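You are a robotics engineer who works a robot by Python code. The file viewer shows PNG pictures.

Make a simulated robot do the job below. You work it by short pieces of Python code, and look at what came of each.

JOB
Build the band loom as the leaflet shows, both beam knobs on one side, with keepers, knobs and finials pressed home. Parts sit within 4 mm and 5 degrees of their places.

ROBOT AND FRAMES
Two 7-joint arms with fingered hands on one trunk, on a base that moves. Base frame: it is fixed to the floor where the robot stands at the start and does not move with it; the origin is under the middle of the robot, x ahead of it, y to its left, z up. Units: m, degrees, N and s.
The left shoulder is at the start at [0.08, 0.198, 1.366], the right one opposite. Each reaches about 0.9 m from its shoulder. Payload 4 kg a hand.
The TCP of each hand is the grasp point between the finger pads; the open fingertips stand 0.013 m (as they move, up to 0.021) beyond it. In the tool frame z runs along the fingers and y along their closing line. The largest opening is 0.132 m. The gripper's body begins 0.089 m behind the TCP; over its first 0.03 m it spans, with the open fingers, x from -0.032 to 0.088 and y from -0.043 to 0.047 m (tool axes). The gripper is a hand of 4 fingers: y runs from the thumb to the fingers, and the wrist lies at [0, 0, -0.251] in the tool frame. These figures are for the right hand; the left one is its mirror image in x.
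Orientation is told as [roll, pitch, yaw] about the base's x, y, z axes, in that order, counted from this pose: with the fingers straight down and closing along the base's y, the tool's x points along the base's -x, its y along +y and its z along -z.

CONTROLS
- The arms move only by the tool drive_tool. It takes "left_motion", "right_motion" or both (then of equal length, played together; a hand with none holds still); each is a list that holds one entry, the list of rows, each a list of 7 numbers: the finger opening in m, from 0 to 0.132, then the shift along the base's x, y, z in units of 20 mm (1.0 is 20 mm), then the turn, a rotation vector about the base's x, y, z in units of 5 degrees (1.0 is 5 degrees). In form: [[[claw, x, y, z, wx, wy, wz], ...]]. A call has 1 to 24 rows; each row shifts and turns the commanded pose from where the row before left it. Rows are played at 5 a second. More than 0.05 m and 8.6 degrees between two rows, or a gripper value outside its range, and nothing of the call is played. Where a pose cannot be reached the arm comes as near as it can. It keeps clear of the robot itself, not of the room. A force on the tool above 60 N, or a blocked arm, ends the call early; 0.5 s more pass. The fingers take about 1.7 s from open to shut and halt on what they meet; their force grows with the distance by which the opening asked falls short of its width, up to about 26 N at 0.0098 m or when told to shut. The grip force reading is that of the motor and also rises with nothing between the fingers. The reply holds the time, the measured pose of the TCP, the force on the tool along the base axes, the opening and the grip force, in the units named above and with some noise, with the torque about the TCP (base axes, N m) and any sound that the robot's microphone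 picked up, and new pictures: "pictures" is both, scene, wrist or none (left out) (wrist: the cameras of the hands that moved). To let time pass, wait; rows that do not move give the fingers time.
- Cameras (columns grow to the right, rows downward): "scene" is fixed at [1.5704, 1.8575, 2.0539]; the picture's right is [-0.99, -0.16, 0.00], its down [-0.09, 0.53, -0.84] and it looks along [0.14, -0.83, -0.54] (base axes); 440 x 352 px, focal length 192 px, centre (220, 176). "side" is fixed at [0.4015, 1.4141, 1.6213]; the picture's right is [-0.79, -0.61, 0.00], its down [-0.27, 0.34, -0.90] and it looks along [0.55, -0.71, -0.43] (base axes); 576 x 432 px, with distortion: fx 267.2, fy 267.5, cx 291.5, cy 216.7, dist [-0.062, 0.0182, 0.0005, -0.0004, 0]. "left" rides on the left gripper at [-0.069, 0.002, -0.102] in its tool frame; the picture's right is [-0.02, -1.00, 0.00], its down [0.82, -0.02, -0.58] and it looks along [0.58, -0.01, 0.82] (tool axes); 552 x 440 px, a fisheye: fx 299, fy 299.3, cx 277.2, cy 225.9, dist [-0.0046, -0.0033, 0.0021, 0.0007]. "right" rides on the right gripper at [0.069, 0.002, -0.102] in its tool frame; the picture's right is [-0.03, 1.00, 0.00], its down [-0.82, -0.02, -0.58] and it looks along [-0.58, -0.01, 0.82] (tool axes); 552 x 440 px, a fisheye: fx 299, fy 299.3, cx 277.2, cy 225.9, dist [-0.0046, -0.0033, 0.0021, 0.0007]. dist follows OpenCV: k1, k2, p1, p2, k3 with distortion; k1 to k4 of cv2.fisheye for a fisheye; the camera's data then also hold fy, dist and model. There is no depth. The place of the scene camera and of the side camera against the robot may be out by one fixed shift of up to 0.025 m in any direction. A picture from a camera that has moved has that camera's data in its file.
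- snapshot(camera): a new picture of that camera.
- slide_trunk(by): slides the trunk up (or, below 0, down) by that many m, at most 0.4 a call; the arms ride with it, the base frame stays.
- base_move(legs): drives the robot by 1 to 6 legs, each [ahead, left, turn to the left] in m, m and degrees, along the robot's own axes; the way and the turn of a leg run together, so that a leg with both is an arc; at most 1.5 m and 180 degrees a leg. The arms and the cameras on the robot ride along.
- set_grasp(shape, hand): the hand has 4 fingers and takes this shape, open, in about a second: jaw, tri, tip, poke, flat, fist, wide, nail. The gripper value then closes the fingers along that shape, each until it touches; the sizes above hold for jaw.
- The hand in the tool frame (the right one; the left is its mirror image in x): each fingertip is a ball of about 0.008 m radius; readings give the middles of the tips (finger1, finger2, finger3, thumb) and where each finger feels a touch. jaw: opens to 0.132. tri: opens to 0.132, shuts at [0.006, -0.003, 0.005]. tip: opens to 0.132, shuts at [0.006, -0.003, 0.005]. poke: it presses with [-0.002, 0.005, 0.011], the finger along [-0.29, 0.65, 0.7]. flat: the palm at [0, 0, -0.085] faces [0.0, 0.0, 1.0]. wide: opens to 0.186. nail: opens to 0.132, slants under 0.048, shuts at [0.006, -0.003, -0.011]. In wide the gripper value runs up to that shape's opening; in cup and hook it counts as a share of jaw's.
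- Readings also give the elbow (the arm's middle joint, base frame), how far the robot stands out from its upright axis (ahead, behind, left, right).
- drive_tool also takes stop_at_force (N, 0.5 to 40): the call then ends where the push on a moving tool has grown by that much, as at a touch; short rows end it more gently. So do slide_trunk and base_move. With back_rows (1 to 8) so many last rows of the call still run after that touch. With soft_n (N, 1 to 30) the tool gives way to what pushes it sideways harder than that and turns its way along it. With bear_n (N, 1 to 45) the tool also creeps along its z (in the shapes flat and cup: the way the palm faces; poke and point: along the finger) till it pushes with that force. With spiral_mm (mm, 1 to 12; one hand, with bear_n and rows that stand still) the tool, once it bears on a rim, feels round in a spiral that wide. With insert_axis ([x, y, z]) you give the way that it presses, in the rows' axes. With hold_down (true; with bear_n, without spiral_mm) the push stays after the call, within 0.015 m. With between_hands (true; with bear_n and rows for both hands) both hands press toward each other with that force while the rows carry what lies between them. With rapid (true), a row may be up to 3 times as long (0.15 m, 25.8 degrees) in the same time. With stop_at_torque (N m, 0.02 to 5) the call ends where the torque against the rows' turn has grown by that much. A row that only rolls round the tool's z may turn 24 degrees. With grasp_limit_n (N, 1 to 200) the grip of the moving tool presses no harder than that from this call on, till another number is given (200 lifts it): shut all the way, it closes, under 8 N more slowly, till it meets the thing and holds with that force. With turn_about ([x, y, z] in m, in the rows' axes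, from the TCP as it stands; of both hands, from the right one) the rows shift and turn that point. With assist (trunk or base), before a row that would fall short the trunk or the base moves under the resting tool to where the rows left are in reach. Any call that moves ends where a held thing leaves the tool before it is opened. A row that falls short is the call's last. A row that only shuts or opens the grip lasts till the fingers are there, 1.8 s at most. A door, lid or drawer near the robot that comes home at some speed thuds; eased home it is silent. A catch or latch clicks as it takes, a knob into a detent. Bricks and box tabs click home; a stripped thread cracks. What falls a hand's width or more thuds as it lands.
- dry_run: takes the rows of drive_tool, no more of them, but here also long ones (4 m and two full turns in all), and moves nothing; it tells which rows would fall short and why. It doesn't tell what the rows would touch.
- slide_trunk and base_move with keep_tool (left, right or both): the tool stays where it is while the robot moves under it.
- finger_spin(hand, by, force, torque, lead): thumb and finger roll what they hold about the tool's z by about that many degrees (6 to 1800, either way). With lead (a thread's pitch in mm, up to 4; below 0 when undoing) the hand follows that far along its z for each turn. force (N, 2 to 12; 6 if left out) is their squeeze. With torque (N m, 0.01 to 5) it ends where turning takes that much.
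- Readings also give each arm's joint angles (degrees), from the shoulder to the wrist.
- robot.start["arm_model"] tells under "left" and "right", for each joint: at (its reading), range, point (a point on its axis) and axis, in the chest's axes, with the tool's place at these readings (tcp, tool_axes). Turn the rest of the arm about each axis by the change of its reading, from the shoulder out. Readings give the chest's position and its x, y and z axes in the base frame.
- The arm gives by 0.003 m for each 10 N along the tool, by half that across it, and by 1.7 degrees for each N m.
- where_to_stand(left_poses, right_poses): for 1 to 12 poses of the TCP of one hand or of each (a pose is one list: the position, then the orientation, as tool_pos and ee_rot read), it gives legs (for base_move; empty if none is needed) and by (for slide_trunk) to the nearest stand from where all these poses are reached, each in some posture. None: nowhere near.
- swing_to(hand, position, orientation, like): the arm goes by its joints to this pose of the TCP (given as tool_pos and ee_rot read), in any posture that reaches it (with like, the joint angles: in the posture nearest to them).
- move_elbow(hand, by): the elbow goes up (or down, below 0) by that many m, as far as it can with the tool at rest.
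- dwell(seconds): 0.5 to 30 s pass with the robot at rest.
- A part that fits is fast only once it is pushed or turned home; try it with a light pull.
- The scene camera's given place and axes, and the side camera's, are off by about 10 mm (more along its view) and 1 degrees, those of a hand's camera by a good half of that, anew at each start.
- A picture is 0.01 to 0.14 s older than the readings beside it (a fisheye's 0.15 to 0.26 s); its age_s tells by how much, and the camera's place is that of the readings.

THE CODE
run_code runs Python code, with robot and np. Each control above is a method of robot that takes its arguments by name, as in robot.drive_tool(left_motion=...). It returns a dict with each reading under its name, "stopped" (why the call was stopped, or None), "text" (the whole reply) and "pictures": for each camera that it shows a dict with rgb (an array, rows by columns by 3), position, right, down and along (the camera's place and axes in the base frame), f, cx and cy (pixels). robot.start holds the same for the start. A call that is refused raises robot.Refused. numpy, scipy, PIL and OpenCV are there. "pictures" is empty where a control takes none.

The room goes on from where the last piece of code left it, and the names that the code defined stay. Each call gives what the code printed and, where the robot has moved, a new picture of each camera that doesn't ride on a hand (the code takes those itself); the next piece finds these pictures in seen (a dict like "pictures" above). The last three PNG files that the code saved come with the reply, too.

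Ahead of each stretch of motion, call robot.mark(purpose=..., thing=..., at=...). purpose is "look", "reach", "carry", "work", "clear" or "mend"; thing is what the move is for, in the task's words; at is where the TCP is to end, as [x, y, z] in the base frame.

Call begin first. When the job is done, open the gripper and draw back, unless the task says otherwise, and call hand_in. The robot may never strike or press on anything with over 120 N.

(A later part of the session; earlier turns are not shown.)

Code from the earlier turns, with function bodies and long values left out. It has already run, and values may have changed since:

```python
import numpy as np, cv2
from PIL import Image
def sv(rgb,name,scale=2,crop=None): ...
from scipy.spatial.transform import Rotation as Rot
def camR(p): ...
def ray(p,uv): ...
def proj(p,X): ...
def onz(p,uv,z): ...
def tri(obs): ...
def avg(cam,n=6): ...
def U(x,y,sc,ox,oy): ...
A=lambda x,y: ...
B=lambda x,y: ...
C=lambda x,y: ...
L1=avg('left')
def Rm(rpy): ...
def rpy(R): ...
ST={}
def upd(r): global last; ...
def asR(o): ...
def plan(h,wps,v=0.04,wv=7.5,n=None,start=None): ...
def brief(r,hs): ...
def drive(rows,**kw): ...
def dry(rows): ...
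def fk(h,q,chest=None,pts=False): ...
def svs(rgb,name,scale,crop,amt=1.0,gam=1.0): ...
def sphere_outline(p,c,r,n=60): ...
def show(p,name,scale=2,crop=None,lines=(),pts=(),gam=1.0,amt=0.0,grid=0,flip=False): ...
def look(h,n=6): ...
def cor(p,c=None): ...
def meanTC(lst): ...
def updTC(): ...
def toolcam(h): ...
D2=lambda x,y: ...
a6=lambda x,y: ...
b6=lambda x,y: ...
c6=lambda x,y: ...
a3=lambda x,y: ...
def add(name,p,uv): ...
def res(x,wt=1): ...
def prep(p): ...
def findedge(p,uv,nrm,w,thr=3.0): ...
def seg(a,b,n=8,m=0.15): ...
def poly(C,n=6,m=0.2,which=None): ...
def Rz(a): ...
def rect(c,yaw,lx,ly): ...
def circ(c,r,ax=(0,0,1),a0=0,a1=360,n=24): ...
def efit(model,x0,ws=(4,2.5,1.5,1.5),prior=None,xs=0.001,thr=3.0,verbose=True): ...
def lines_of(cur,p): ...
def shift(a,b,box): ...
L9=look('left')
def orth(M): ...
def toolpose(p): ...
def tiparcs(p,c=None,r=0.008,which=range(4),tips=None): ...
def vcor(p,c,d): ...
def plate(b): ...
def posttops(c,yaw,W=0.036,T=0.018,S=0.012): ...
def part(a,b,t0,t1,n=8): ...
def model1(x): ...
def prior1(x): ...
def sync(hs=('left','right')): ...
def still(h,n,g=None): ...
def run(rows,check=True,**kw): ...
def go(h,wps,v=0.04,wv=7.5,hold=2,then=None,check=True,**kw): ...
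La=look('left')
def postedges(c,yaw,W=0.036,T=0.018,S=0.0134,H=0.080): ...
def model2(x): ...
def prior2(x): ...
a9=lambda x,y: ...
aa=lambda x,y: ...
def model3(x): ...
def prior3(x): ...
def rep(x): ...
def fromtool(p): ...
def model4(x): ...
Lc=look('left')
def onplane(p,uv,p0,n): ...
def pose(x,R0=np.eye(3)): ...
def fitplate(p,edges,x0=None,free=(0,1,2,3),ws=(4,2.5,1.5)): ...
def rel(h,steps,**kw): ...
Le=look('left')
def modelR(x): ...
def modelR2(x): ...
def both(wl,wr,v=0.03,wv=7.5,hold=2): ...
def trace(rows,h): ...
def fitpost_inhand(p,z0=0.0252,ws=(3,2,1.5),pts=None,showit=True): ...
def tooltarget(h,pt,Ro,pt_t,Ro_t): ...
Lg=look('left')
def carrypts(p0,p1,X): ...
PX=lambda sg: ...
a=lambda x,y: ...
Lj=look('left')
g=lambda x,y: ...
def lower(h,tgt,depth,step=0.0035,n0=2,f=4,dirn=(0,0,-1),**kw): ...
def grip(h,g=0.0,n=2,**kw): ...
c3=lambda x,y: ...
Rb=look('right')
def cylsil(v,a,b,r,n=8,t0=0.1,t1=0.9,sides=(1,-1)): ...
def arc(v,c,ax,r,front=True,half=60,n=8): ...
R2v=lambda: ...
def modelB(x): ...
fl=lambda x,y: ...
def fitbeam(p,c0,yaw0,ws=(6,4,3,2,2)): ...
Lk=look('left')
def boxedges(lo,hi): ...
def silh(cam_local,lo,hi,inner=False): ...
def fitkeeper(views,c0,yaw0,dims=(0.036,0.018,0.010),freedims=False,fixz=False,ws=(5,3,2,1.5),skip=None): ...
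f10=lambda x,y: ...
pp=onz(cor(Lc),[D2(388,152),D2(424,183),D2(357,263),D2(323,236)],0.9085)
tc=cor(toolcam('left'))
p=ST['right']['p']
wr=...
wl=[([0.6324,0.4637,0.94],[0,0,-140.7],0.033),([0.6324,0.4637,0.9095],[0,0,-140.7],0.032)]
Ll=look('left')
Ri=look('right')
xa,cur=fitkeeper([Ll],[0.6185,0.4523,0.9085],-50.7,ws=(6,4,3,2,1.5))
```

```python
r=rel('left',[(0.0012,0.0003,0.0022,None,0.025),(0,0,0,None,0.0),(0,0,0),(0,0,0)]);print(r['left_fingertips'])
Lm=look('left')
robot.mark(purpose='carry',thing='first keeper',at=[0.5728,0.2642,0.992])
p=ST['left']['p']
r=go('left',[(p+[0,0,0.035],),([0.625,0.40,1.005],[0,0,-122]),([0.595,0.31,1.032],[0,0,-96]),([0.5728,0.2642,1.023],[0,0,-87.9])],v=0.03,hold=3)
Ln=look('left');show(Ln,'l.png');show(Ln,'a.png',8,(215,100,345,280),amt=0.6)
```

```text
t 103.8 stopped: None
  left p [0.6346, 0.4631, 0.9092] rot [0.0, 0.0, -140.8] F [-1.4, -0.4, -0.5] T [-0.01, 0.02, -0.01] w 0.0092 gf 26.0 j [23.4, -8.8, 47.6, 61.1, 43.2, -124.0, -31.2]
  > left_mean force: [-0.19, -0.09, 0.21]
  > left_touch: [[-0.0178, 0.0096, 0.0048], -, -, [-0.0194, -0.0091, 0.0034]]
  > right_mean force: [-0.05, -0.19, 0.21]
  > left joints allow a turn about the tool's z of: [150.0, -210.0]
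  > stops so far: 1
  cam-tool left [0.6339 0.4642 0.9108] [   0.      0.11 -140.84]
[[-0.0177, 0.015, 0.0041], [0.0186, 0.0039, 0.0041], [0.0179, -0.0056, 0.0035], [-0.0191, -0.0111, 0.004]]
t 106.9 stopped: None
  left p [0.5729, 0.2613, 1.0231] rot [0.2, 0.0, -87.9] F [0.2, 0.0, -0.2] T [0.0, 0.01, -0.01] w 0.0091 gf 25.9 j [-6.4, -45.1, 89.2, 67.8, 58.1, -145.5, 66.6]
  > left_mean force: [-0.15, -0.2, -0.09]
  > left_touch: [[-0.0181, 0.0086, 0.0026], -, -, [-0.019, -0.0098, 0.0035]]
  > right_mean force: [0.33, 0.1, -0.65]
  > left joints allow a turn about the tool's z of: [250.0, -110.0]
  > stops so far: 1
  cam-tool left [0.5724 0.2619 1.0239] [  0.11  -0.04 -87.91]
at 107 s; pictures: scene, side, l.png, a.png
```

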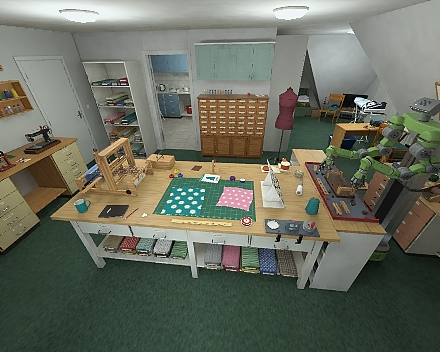

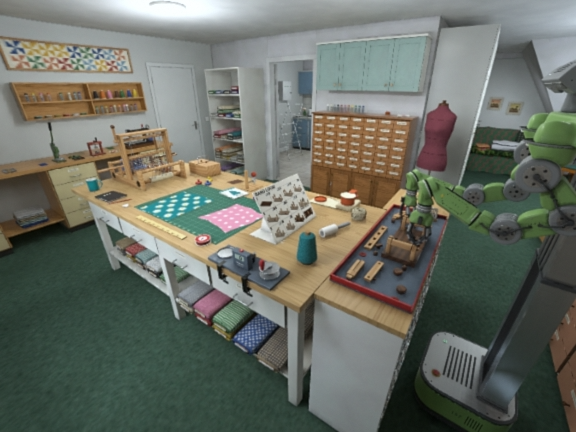

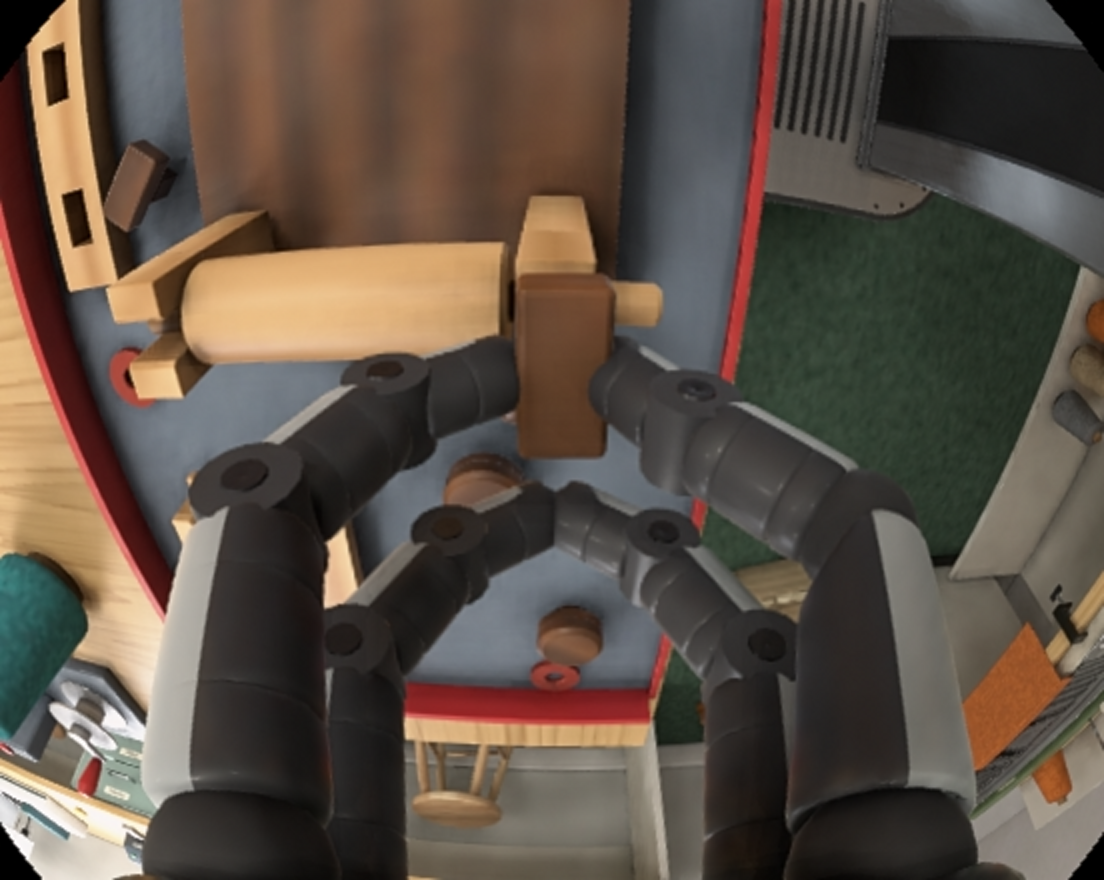

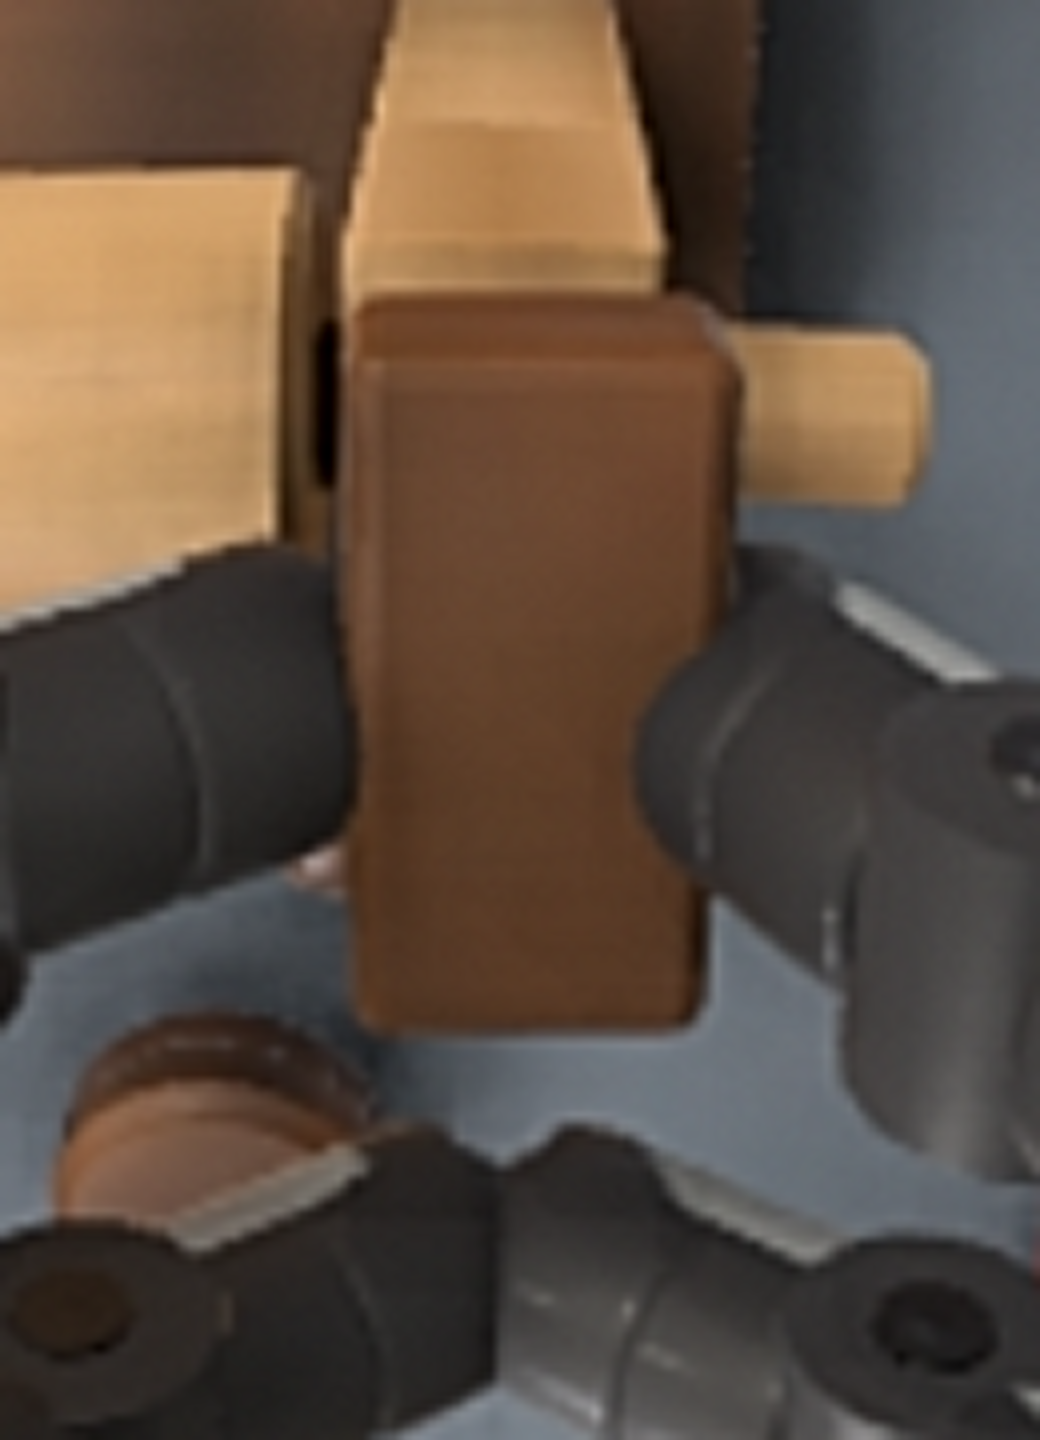

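```python
KR=0.0015
def rbox_curves(v,c,Rr,lo,hi,r,ks,parts):
    lo=np.array(lo)+r;hi=np.array(hi)-r;E=boxedges(lo,hi);out=[]
    for k in ks:
        a,b,n1,n2=E[k];A_=Rr@a+c;B_=Rr@b+c;nn=Rr@(n1+n2)
        for t0,t1,n in parts(a,b):
            l1,l2=cylsil(v,A_,B_,r,n,t0,t1); mid=part(A_,B_,t0,t1,n)
            out.append(l1 if (l1-mid)[0]@nn>0 else l2)
    return out
def fitkeeper6(p,c0,R0,mode,ws=(6,4,3,2,1.5),tiltsd=0.03,zsd=0.002):
    v=cor(p);lo=[-0.009,-0.018,-0.010];hi=[0.009,0.018,0]
    ks=silh(R0.T@(v['position']-c0),lo,hi)
    def parts(a,b):
        if a[1]!=b[1]:
            if mode=='side' or a[2]<-0.005: return [(0.02,0.22,4),(0.8,0.98,4)]
            return [(0.1,0.9,8)]
        if a[2]!=b[2]: return [(0.2,0.8,2)] if mode!='end' else []
        return [(0.1,0.9,6)] if mode!='end' else []
    def m(x): return [(p,proj(v,l)) for l in rbox_curves(v,x[:3],Rot.from_rotvec(x[3:]).as_matrix()@R0,lo,hi,KR,ks,parts)]
    x=efit(m,np.r_[c0,0,0,0],ws=ws,prior=lambda x:np.r_[x[3:5]/tiltsd,(x[2]-c0[2])/zsd]*0.5)
    Rk=Rot.from_rotvec(x[3:]).as_matrix()@R0
    print('keeper top',x[:3],'rot',Rot.from_matrix(Rk).as_euler('xyz',degrees=True).round(2),'sd',efit.sd[:3]*1000,np.degrees(efit.sd[3:]).round(1),'stem',x[:3]+Rk@[0,0,-0.024]);return x[:3],Rk,m(x)
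def fitpost_front(p,c0,yaw=2.1,ws=(5,3,2,1.5),top=True):
    v=cor(p);sg=np.sign((v['position']-c0)[1]);y=sg*0.018
    def m(x):
        f=pose(np.r_[x[:3],0,x[3],0],Rz(yaw)); ls=[seg([-0.009,y,-0.078],[0.009,y,-0.078],6)]+[seg([a,y,-0.075],[a,y,-0.002],10,0.05) for a in(-0.009,0.009)]
        if top: ls+=[seg([-0.009,y,0],[0.009,y,0],6)]
        return [(p,proj(v,f(l))) for l in ls]
    x=efit(m,np.r_[c0,0],ws=ws,prior=lambda x:np.r_[(x[2]-c0[2])/0.0006,x[3]/0.01],thr=2);print('post top',x[:3],np.degrees(x[3]),efit.sd*1000);return x[:3],m(x)
k0,Rk0,cur0=fitkeeper6(Ll,np.array([0.6181,0.4519,0.909]),Rz(-50.5),'free',tiltsd=0.001,zsd=0.01)
print('in tool',toolpose(Lm)[1].T@(k0-toolpose(Lm)[0]))
kc,Rk,cur=fitkeeper6(Ln,carrypts(Lm,Ln,k0),Rz(2.4),'side')
b,cur2=fitplate(Ln,[(0,0.2,0.38),(2,0.63,0.9)],free=(0,2,3))
pt,cur3=fitpost_front(Ln,np.array([0.5735,0.246,b[2]+0.078]))
show(Ln,'a.png',8,(215,85,345,250),[u for _,u in cur+cur3],amt=0.6)
```

```text
n 30 of 32 med res 0.46 rms 0.9
keeper top [0.6174 0.4509 0.9131] rot [  0.   -0.  -54.2] sd [0.2171 0.1892 0.4633] [0.1 0.1 0.6] stem [0.6174 0.4509 0.8891]
in tool [-0.0212 -0.0002 -0.0023]
n 35 of 32 med res 0.16 rms 0.41
keeper top [0.5724 0.2415 1.0255] rot [ 2.96 -0.78  2.59] sd [0.0857 0.1623 0.487 ] [1.4 1.4 0.3] stem [0.5727 0.2428 1.0015]
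n 15 of 16 med res 0.1 rms 0.17
plate [0.6366 0.1089 0.9138 0.0199] d [ 0.0207  0.     -0.2898 -1.5274] sd [0.4542 0.3299 2.8201]
n 34 of 32 med res 0.14 rms 0.23
post top [0.5739 0.2469 0.9919] 0.028304871309475954 [0.1248 0.1459 0.3838 2.826 ]
at 107 s; pictures: a.png
```

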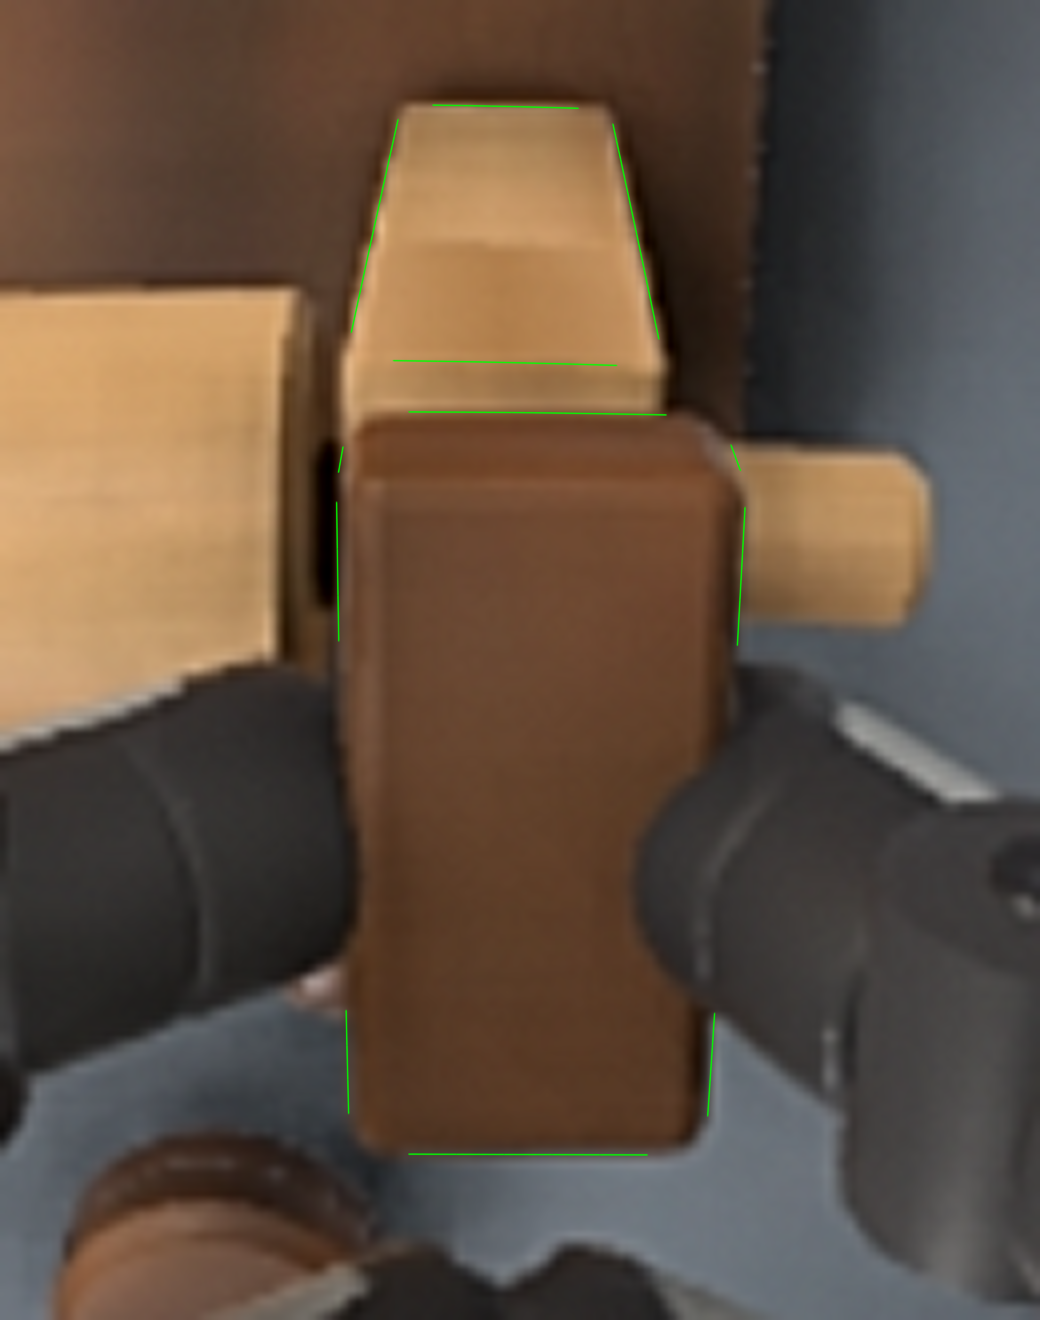

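```python
def fitkeeper6(p,c0,R0,mode,ws=(6,4,3,2,1.5),tiltsd=0.02,zsd=0.0003,dims=None):
    v=cor(p)
    ks=silh(R0.T@(v['position']-c0),[-0.009,-0.018,-0.010],[0.009,0.018,0])
    def parts(a,b):
        if a[1]!=b[1]:
            if mode=='side' or (a[2]<-0.005 and mode=='free'): return [(0.02,0.22,4),(0.8,0.98,4)]
            if a[2]<-0.005: return [(0.02,0.25,4),(0.75,0.98,4)]
            return [(0.1,0.9,8)]
        if a[2]!=b[2]: return [(0.2,0.8,2)] if mode!='end' else []
        return [(0.1,0.9,6)] if mode!='end' else []
    def m(x):
        T,L=x[6:8]/2; return [(p,proj(v,l)) for l in rbox_curves(v,x[:3],Rot.from_rotvec(x[3:6]).as_matrix()@R0,[-T,-L,-0.010],[T,L,0],KR,ks,parts)]
    d0=np.array(dims or (0.018,0.036))
    x=efit(m,np.r_[c0,0,0,0,d0],ws=ws,prior=lambda x:np.r_[x[3:5]/tiltsd,(x[2]-c0[2])/zsd,(x[6:]-d0)/(0.00005 if dims else 0.002)]*0.5)
    Rk=Rot.from_rotvec(x[3:6]).as_matrix()@R0
    print('keeper top',x[:3],'rot',Rot.from_matrix(Rk).as_euler('xyz',degrees=True).round(2),'dims',x[6:],'sd',efit.sd[:3]*1000,np.degrees(efit.sd[3:6]).round(1),'stem',x[:3]+Rk@[0,0,-0.024]);return x[:3],Rk,m(x)
for p in (Lj,Ll): k0,Rk0,cur0=fitkeeper6(p,np.array([0.6181,0.4519,0.9085]),Rz(-50.5),'free',tiltsd=0.001,ws=(3,2,1.5))
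k0,Rk0,cur0=fitkeeper6(Lm,np.array([0.6181,0.4519,0.9085]),Rz(-50.5),'side',tiltsd=0.01)
print('in tool',toolpose(Lm)[1].T@(k0-toolpose(Lm)[0]))
kc,Rk,cur=fitkeeper6(Ln,carrypts(Lm,Ln,k0),Rz(2.4),'side')
print(shift(Lm,Ln,(262,150,292,222)))
a=show(Lm,None,6,(235,120,325,245),[u for _,u in cur0],amt=0.6);b_=show(Ln,None,6,(235,120,325,245),[u for _,u in cur],amt=0.6);c_=show(Ll,None,6,(235,120,325,245),amt=0.6)
Image.fromarray(np.hstack([c_,a,b_])).save('a.png')
```

```text
n 36 of 32 med res 0.13 rms 0.46
keeper top [0.6182 0.4519 0.9085] rot [  0.     0.   -51.27] dims [0.0172 0.0374] sd [0.1239 0.109  0.3   ] [0.1 0.1 0.5] stem [0.6182 0.4519 0.8845]
n 33 of 32 med res 0.21 rms 0.54
keeper top [0.6187 0.4521 0.9085] rot [  0.     0.   -51.71] dims [0.0174 0.0367] sd [0.1616 0.1401 0.2996] [0.1 0.1 0.4] stem [0.6187 0.4521 0.8845]
n 36 of 32 med res 0.23 rms 0.56
keeper top [0.6217 0.4526 0.9085] rot [ -0.09   0.16 -50.66] dims [0.0169 0.039 ] sd [0.1671 0.1515 0.3001] [0.6 0.6 0.4] stem [0.6216 0.4527 0.8845]
in tool [-0.0168  0.0012  0.0023]
n 36 of 32 med res 0.24 rms 1.79
keeper top [0.5727 0.2475 1.0217] rot [-22.67   1.26   4.91] dims [0.0198 0.0482] sd [0.1073 0.3972 0.3003] [2.1 0.9 0.3] stem [0.573  0.2383 0.9995]
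Traceback (most recent call last):
  File "code77", line 22, in <module>
    print(shift(Lm,Ln,(262,150,292,222)))
          ~~~~~^^^^^^^^^^^^^^^^^^^^^^^^^
  File "code22", line 4, in shift
    M=np.eye(2,3,dtype=np.float32); cv2.findTransformECC(f(a),f(b),M,cv2.MOTION_TRANSLATION); return M[:,2]
                                    ~~~~~~~~~~~~~~~~~~~~^^^^^^^^^^^^^^^^^^^^^^^^^^^^^^^^^^^^
cv2.error: OpenCV(4.12.0) /io/opencv/modules/video/src/ecc.cpp:574: error: (-7:Iterations do not converge) NaN encountered. in function 'findTransformECC'
at 107 s; pictures: none, as the robot has not moved
```

```python
ims=[show(p,None,6,(235,120,325,245),amt=0.8,gam=0.7) for p in (Ll,Lm,Ln)]
Image.fromarray(np.hstack(ims)).save('a.png')
sd=avg('side');svs(sd['rgb'],'b.png',16,(385,215,445,275))
Rj=look('right');show(Rj,'c.png',8,(440,300,552,420),amt=1,flip=True)
```

```text
at 107 s; pictures: a.png, b.png, c.png
```

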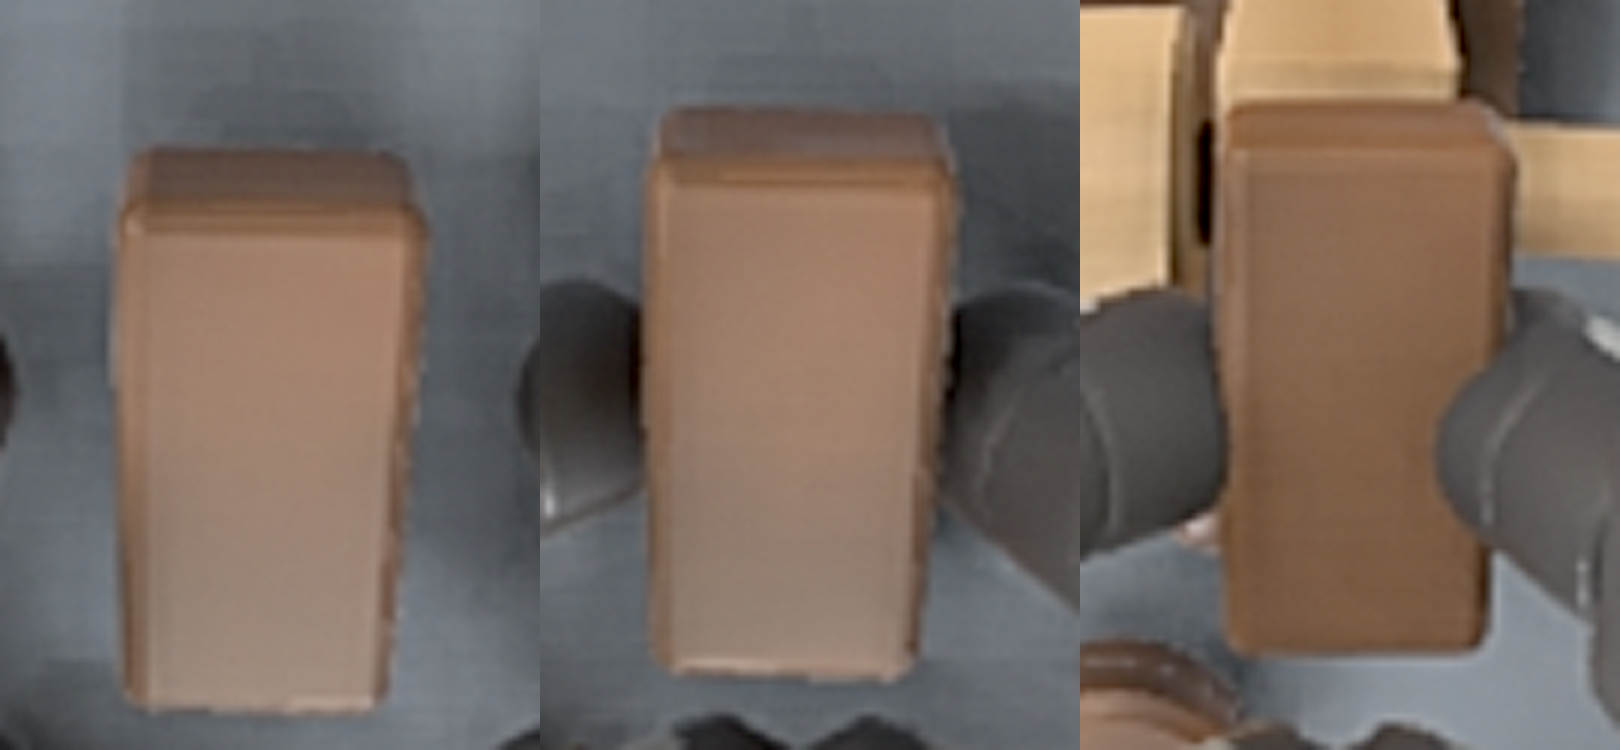

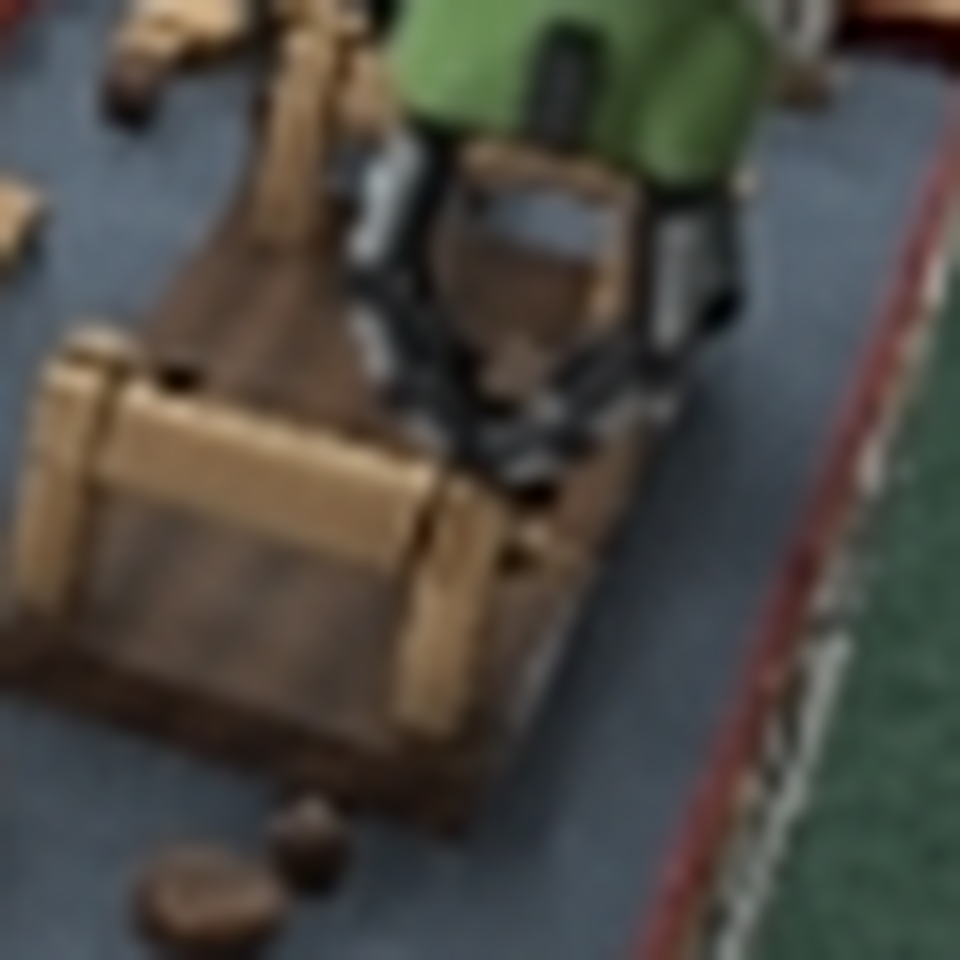

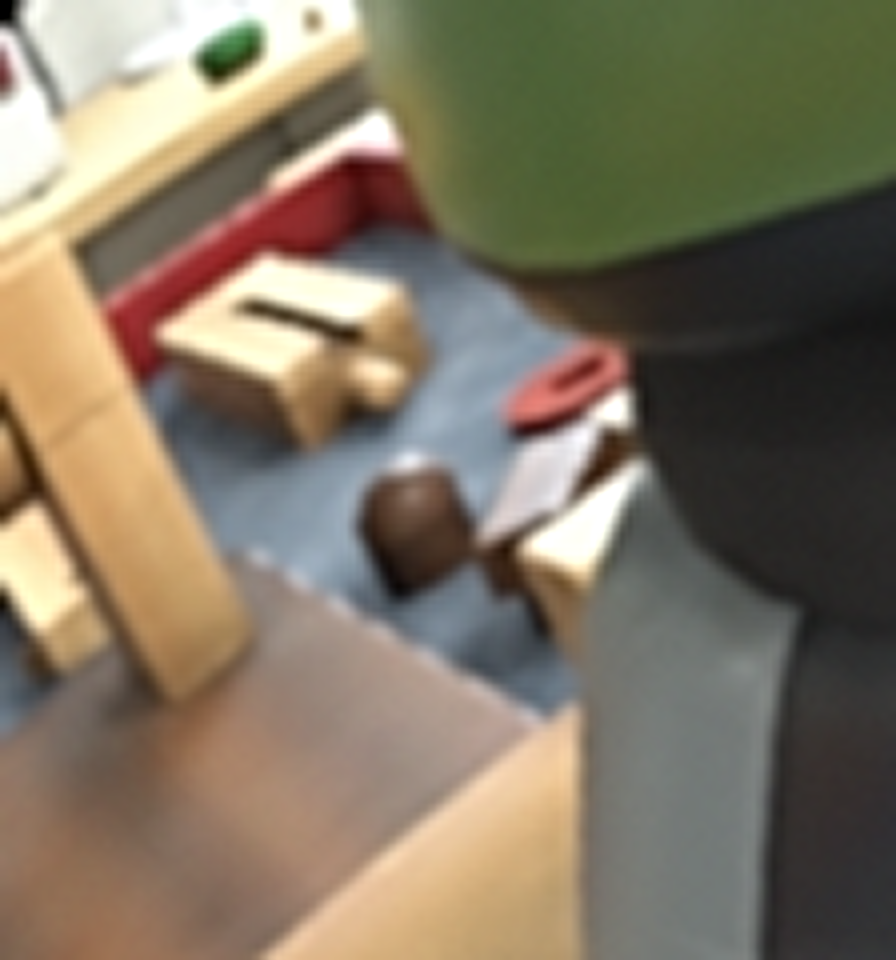

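```python
def kparts(mode):
    def parts(a,b):
        if a[1]!=b[1]:
            if mode=='side': return [(0.02,0.22,4),(0.8,0.98,4)]
            if a[2]<-0.005: return [(0.02,0.22,4),(0.78,0.98,4)]
            return [(0.1,0.9,8)]
        if a[2]!=b[2]: return [(0.2,0.8,2)] if mode!='end' else []
        return [(0.1,0.9,6)] if mode!='end' else []
    return parts
KV=[(Rj,[0.727,-0.117,0.909],37),(Rb,[0.727,-0.117,0.909],37),(Rb,[0.789,-0.1275,0.909],-1),(Ll,[0.6185,0.452,0.909],-51),(Lj,[0.6182,0.452,0.909],-51)]
KS=[silh(Rz(y).T@(cor(p)['position']-c),[-0.009,-0.018,-0.010],[0.009,0.018,0]) for p,c,y in KV]
def mk(x):
    T,L,H,r,z,hs,sw,st=x[:8];out=[]
    for i,(p,c,y) in enumerate(KV):
        c=np.r_[x[8+3*i:10+3*i],z];Rr=Rz(x[10+3*i]*100);v=cor(p)
        ls=rbox_curves(v,c,Rr,[-T/2,-L/2,-H],[T/2,L/2,0],r,KS[i],kparts('free'))
        if i in(0,2): ls+=[seg([-st/2,-sw/2,-hs],[-st/2,sw/2,-hs],4,0.25)@Rr.T+c]+[seg([-st/2,a,-hs+0.002],[-st/2,a,-hs+0.007],3,0)@Rr.T+c for a in(-sw/2,sw/2)]
        out+=[(p,proj(v,l)) for l in ls]
    return out
x0=np.r_[0.018,0.036,0.0105,0.002,0.909,0.025,0.012,0.018,np.concatenate([[c[0],c[1],y/100] for p,c,y in KV])]
xk=efit(mk,x0,ws=(4,3,2,2),prior=lambda x:np.r_[(x[3]-0.002)/0.0005,(x[4]-0.909)/0.001,(x[7]-x[0])/0.001,(x[4]-x[5]-0.8832)/0.0005]);print(xk[:8],efit.sd[:8]*1000,xk[8:].reshape(-1,3))
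cur=mk(xk)
a=show(Rj,None,8,(240,170,330,240),lines_of(cur,Rj),amt=1,flip=True);b_=show(Ll,None,8,(245,135,315,250),lines_of(cur,Ll),amt=0.6,gam=0.7)
Image.fromarray(a).save('a.png');Image.fromarray(b_).save('b.png')
```

```text
n 182 of 180 med res 0.17 rms 0.38
[0.0171 0.0364 0.013  0.0019 0.9104 0.0272 0.0122 0.017 ] [0.11   0.1658 0.3185 0.2385 0.4262 0.389  0.2374 0.4879] [[ 0.7242 -0.1156  0.3644]
 [ 0.7254 -0.1169  0.3666]
 [ 0.7878 -0.1273 -0.0156]
 [ 0.6189  0.4521 -0.5141]
 [ 0.618   0.4517 -0.5128]]
at 107 s; pictures: a.png, b.png
```

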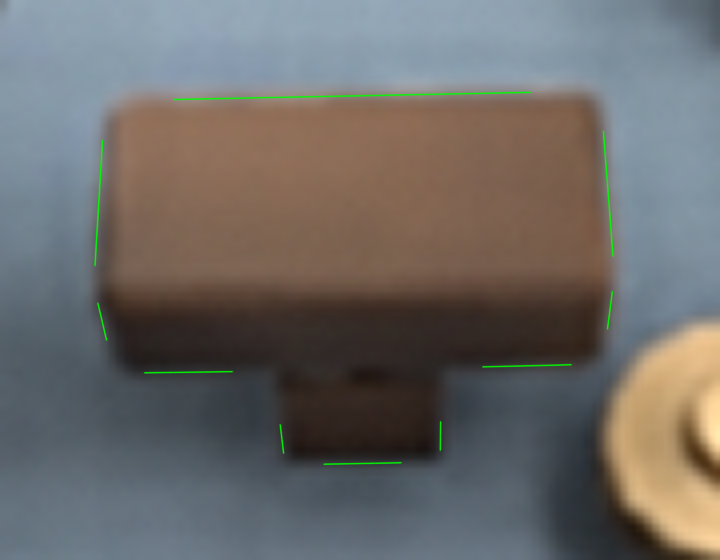

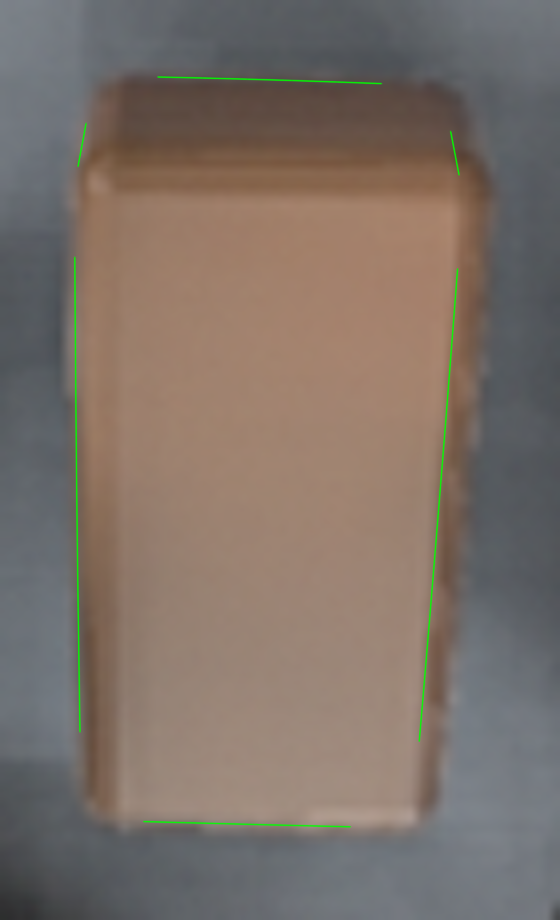

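```python
KH=0.012;KST=0.027
def fitkeeper6(p,c0,R0,mode,ws=(3,2,1.5),tiltsd=0.05,zsd=0.003,stem=False):
    v=cor(p);lo=[-0.009,-0.018,-KH];hi=[0.009,0.018,0];c0=np.array(c0)
    cl=R0.T@(v['position']-c0);ks=silh(cl,lo,hi)
    def m(x):
        Rr=Rot.from_rotvec(x[3:6]).as_matrix()@R0
        ls=rbox_curves(v,x[:3],Rr,lo,hi,0.002,ks,kparts(mode))
        if stem:
            sx=np.sign(cl[0])*0.0085
            ls+=[seg([sx,-0.006,-KST],[sx,0.006,-KST],4,0.25)@Rr.T+x[:3]]+[seg([sx,a,-KST+0.002],[sx,a,-KST+0.006],3,0)@Rr.T+x[:3] for a in(-0.006,0.006)]
        return [(p,proj(v,l)) for l in ls]
    x=efit(m,np.r_[c0,0,0,0],ws=ws,prior=lambda x:np.r_[x[3:5]/tiltsd,(x[2]-c0[2])/zsd]*0.5)
    Rk=Rot.from_rotvec(x[3:6]).as_matrix()@R0
    print('keeper top',x[:3],'rot',Rot.from_matrix(Rk).as_euler('xyz',degrees=True).round(2),'sd',efit.sd[:3]*1000,np.degrees(efit.sd[3:6]).round(1),'stem',x[:3]+Rk@[0,0,-KST]);return x[:3],Rk,m(x)
k0,Rk0,cur0=fitkeeper6(Ll,[0.6176,0.4517,0.9122],Rz(-50.5),'free',ws=(1.5,1.5))
kc,Rk,cur=fitkeeper6(Ln,[0.5724,0.2418,1.0255],Rz(2.5),'side',ws=(2,1.5,1.5))
a=show(Ll,None,8,(245,125,315,250),[u for _,u in cur0],amt=0.6,gam=0.7);b_=show(Ln,None,8,(245,125,315,250),[u for _,u in cur],amt=0.6,gam=0.7)
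Image.fromarray(np.hstack([a,b_])).save('a.png')
```

```text
n 33 of 32 med res 0.2 rms 0.35
keeper top [0.6175 0.4517 0.9119] rot [  2.12  -0.06 -51.28] sd [0.166  0.1366 0.7142] [2.  1.8 0.4] stem [0.6183 0.4523 0.8849]
n 34 of 32 med res 0.14 rms 0.21
keeper top [0.5724 0.242  1.0256] rot [ 1.62 -1.41  2.7 ] sd [0.1022 0.1631 0.4762] [1.5 1.7 0.3] stem [0.573  0.2428 0.9986]
at 107 s; pictures: a.png
```

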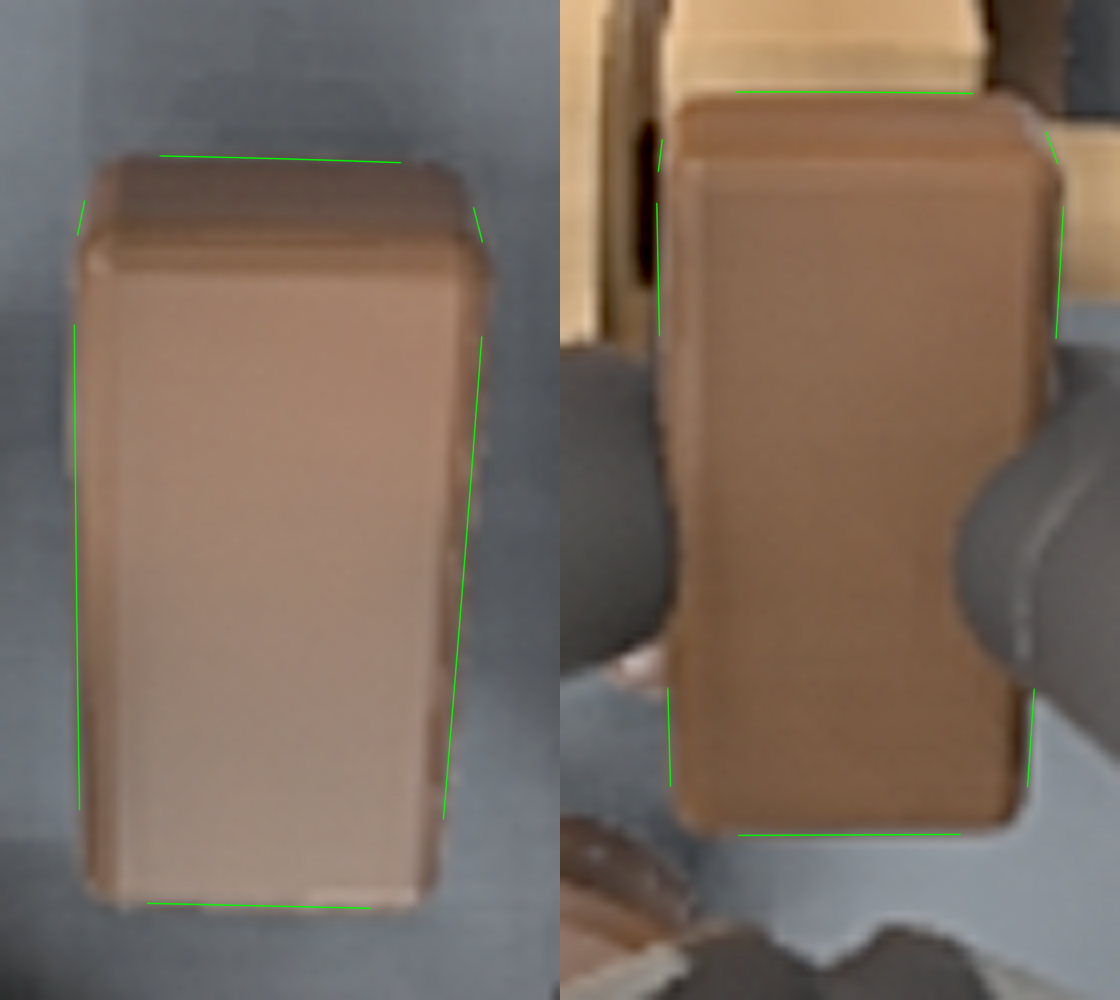

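```python
p0=ST['left']['p'].copy()
r=lower('left',(p0+[0.0011,0.0043,-0.003],Rz(-0.5)@ST['left']['R']),0.0195,step=0.0025,f=6)
print(ST['left']['p']-p0)
Lo=look('left')
kc2,Rk,cur=fitkeeper6(Lo,carrypts(Ln,Lo,kc),Rz(2.2),'side',ws=(3,2,1.5))
pt,cur3=fitpost_front(Lo,np.array([0.5739,0.2469,0.9919]),top=False)
show(Lo,'a.png',6,(200,85,360,260),[u for _,u in cur+cur3],amt=0.6)
```

```text
t 109.7 stopped: stopped in row 10 (left hand): the force on the tool changed by as much as was asked; the commanded pose now lies on the row's line, as far along as the tool got
  left p [0.5734, 0.2662, 1.0031] rot [0.0, -0.2, -88.5] F [-0.6, -1.2, 3.1] T [-0.11, 0.03, -0.01] w 0.0091 gf 26.4 j [-5.4, -42.8, 84.4, 69.2, 56.7, -143.5, 63.4]
  > left_touch: [[-0.0177, 0.0079, 0.0031], -, -, [-0.0196, -0.0099, 0.0052]]
  > left joints allow a turn about the tool's z of: [250.0, -110.0]
  > heard: snap
  > stops so far: 1
  > stopped in row 10 (left hand): the force on the tool changed by as much as was asked; the commanded pose now lies on the row's line, as far along as the tool got
  cam-tool left [0.5738 0.2674 1.0038] [  0.09  -0.18 -88.44]
[ 0.0014  0.0055 -0.0202]
n 35 of 32 med res 0.18 rms 0.36
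keeper top [0.5737 0.2474 1.0043] rot [ 2.55 -0.69  1.73] sd [0.0946 0.1785 0.5549] [1.9 1.4 0.3] stem [0.574  0.2486 0.9773]
n 28 of 26 med res 0.12 rms 0.17
post top [0.5736 0.2483 0.9919] 0.1127962902841475 [0.1276 0.1394 0.2969 2.9892]
at 110 s; pictures: scene, side, a.png
```

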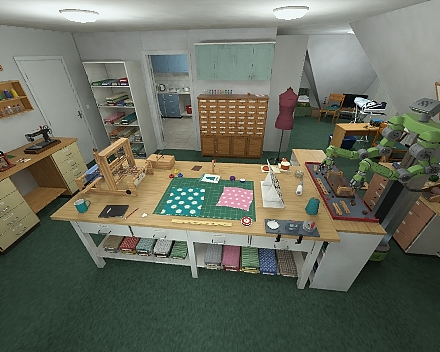

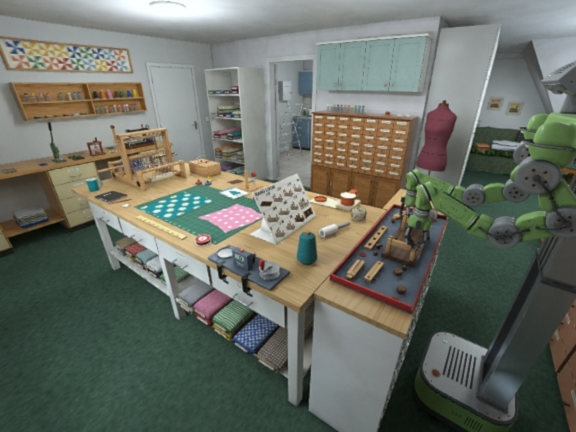

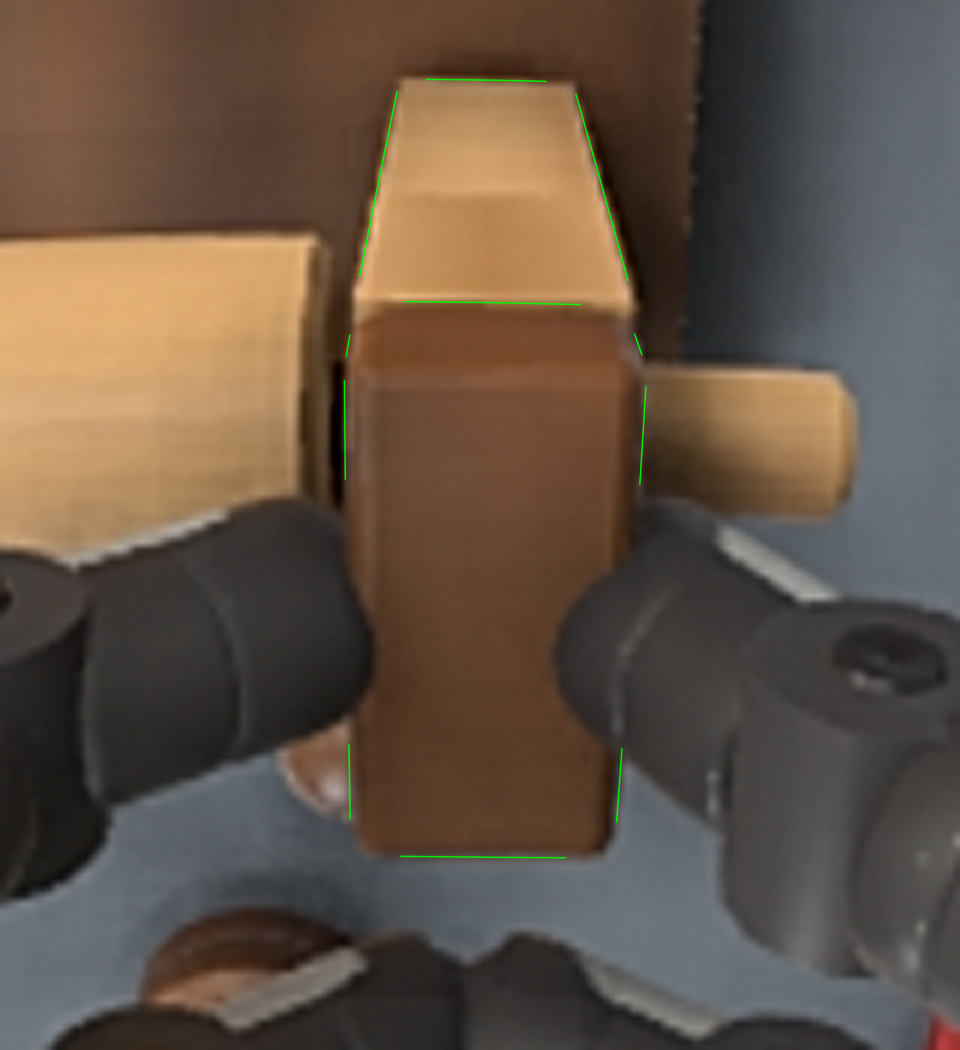

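```python
kC,RkC,cur=fitkeeper6(Rj,[0.7235,-0.1162,0.9117],Rz(36.5),'free',tiltsd=0.002,zsd=0.0005,stem=True,ws=(3,2,2))
kB,RkB,cur=fitkeeper6(L9,[0.752,0.218,0.9118],Rz(-41.4),'free',tiltsd=0.002,zsd=0.0005,ws=(3,2,2))
kB,RkB,cur=fitkeeper6(La,[0.752,0.219,0.9118],Rz(-41.4),'side',tiltsd=0.002,zsd=0.0005,ws=(3,2,2))
NEAR={'left':np.array([-0.018,0,0.0047]),'right':np.array([0.018,0,0.0047])};FAR={h:NEAR[h]*[-1,1,1] for h in NEAR}
def tcpfor(pt,o,off): return np.array(pt)-asR(o)@off
oB=[0,10,-139.4]; tB=tcpfor([0.7514,0.218,0.9078],oB,NEAR['left']); oC=[0,0,36.6]; tC=tcpfor([kC[0],kC[1],0.9062],oC,FAR['right']);print(tB,tC)
robot.mark(purpose='reach',thing='second keeper',at=tB.tolist())
r=run({'left':still('left',1,0.032)},check=False)
p=ST['left']['p']
wl=[(p+[0,0,0.022],),(p+[0.04,-0.006,0.034],[0,1,-98]),([0.72,0.24,1.025],[0,6,-128]),(tB+[0.004,-0.002,0.07],oB,0.03),(tB+[0.002,0,0.03],oB,0.029)]
wr=[(tC,oC,0.046)]
r=run(both(wl,wr,v=0.028,hold=3))
Lp=look('left');Rk_=look('right');show(Lp,'l.png');show(Rk_,'r.png',flip=True)
```

```text
n 45 of 42 med res 0.2 rms 0.26
keeper top [ 0.7236 -0.1161  0.9113] rot [-0.02 -0.02 36.48] sd [0.2155 0.1734 0.4389] [0.1 0.1 0.5] stem [ 0.7237 -0.1161  0.8843]
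n 27 of 24 med res 0.16 rms 0.21
keeper top [0.7493 0.2175 0.9117] rot [ -0.    0.  -37.9] sd [0.157  0.2286 0.501 ] [0.1 0.1 0.6] stem [0.7493 0.2175 0.8847]
n 17 of 24 med res 0.63 rms 0.74
keeper top [0.7521 0.2195 0.9118] rot [ -0.    -0.   -45.88] sd [0.4126 0.4697 0.4892] [0.1 0.1 0.8] stem [0.7521 0.2195 0.8848]
[0.7642 0.229  0.9156] [ 0.7092 -0.1268  0.9109]
t 111.2 stopped: None
  left p [0.5736, 0.2671, 1.0017] rot [0.1, 0.0, -88.4] F [0.9, 0.6, 0.1] T [-0.02, -0.01, 0.02] w 0.0317 gf 0.0 j [-5.5, -42.8, 84.2, 69.4, 56.4, -143.3, 63.4]
  > left_mean force: [-0.04, -0.11, 0.87]
  > right_mean force: [0.09, 0.02, 0.15]
  > left joints allow a turn about the tool's z of: [250.0, -110.0]
  > stops so far: 1
  cam-tool left [0.5738 0.2665 1.0045] [  0.14   0.08 -88.44]
t 114.7 stopped: None
  left p [0.767, 0.2304, 0.9426] rot [-0.3, 9.8, -139.3] F [-0.3, 0.2, 0.4] T [0.01, -0.03, -0.02] w 0.0286 gf 0.1 j [-11.3, 10.8, 39.9, 50.5, 31.2, -117.0, 0.1]
  right p [0.7104, -0.1268, 0.9125] rot [0.1, -0.1, 36.6] F [0.0, -0.7, -0.2] T [0.01, -0.01, 0.02] w 0.0471 gf 0.0 j [3.7, -0.6, 50.0, 47.9, 139.2, 120.1, 8.9]
  > left_mean force: [0.2, -0.08, -0.09]
  > right_mean force: [0.22, -0.39, -0.02]
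  > left joints allow a turn about the tool's z of: [170.0, -170.0]
  > right joints allow a turn about the tool's z of: [170.0, -190.0]
  > stops so far: 1
  cam-tool left [0.7666 0.2314 0.9439] [  -0.31    9.78 -139.21]
  cam-tool right [ 0.7093 -0.1275  0.9105] [ 0.1  -0.14 36.44]
at 115 s; pictures: scene, side, l.png, r.png
```

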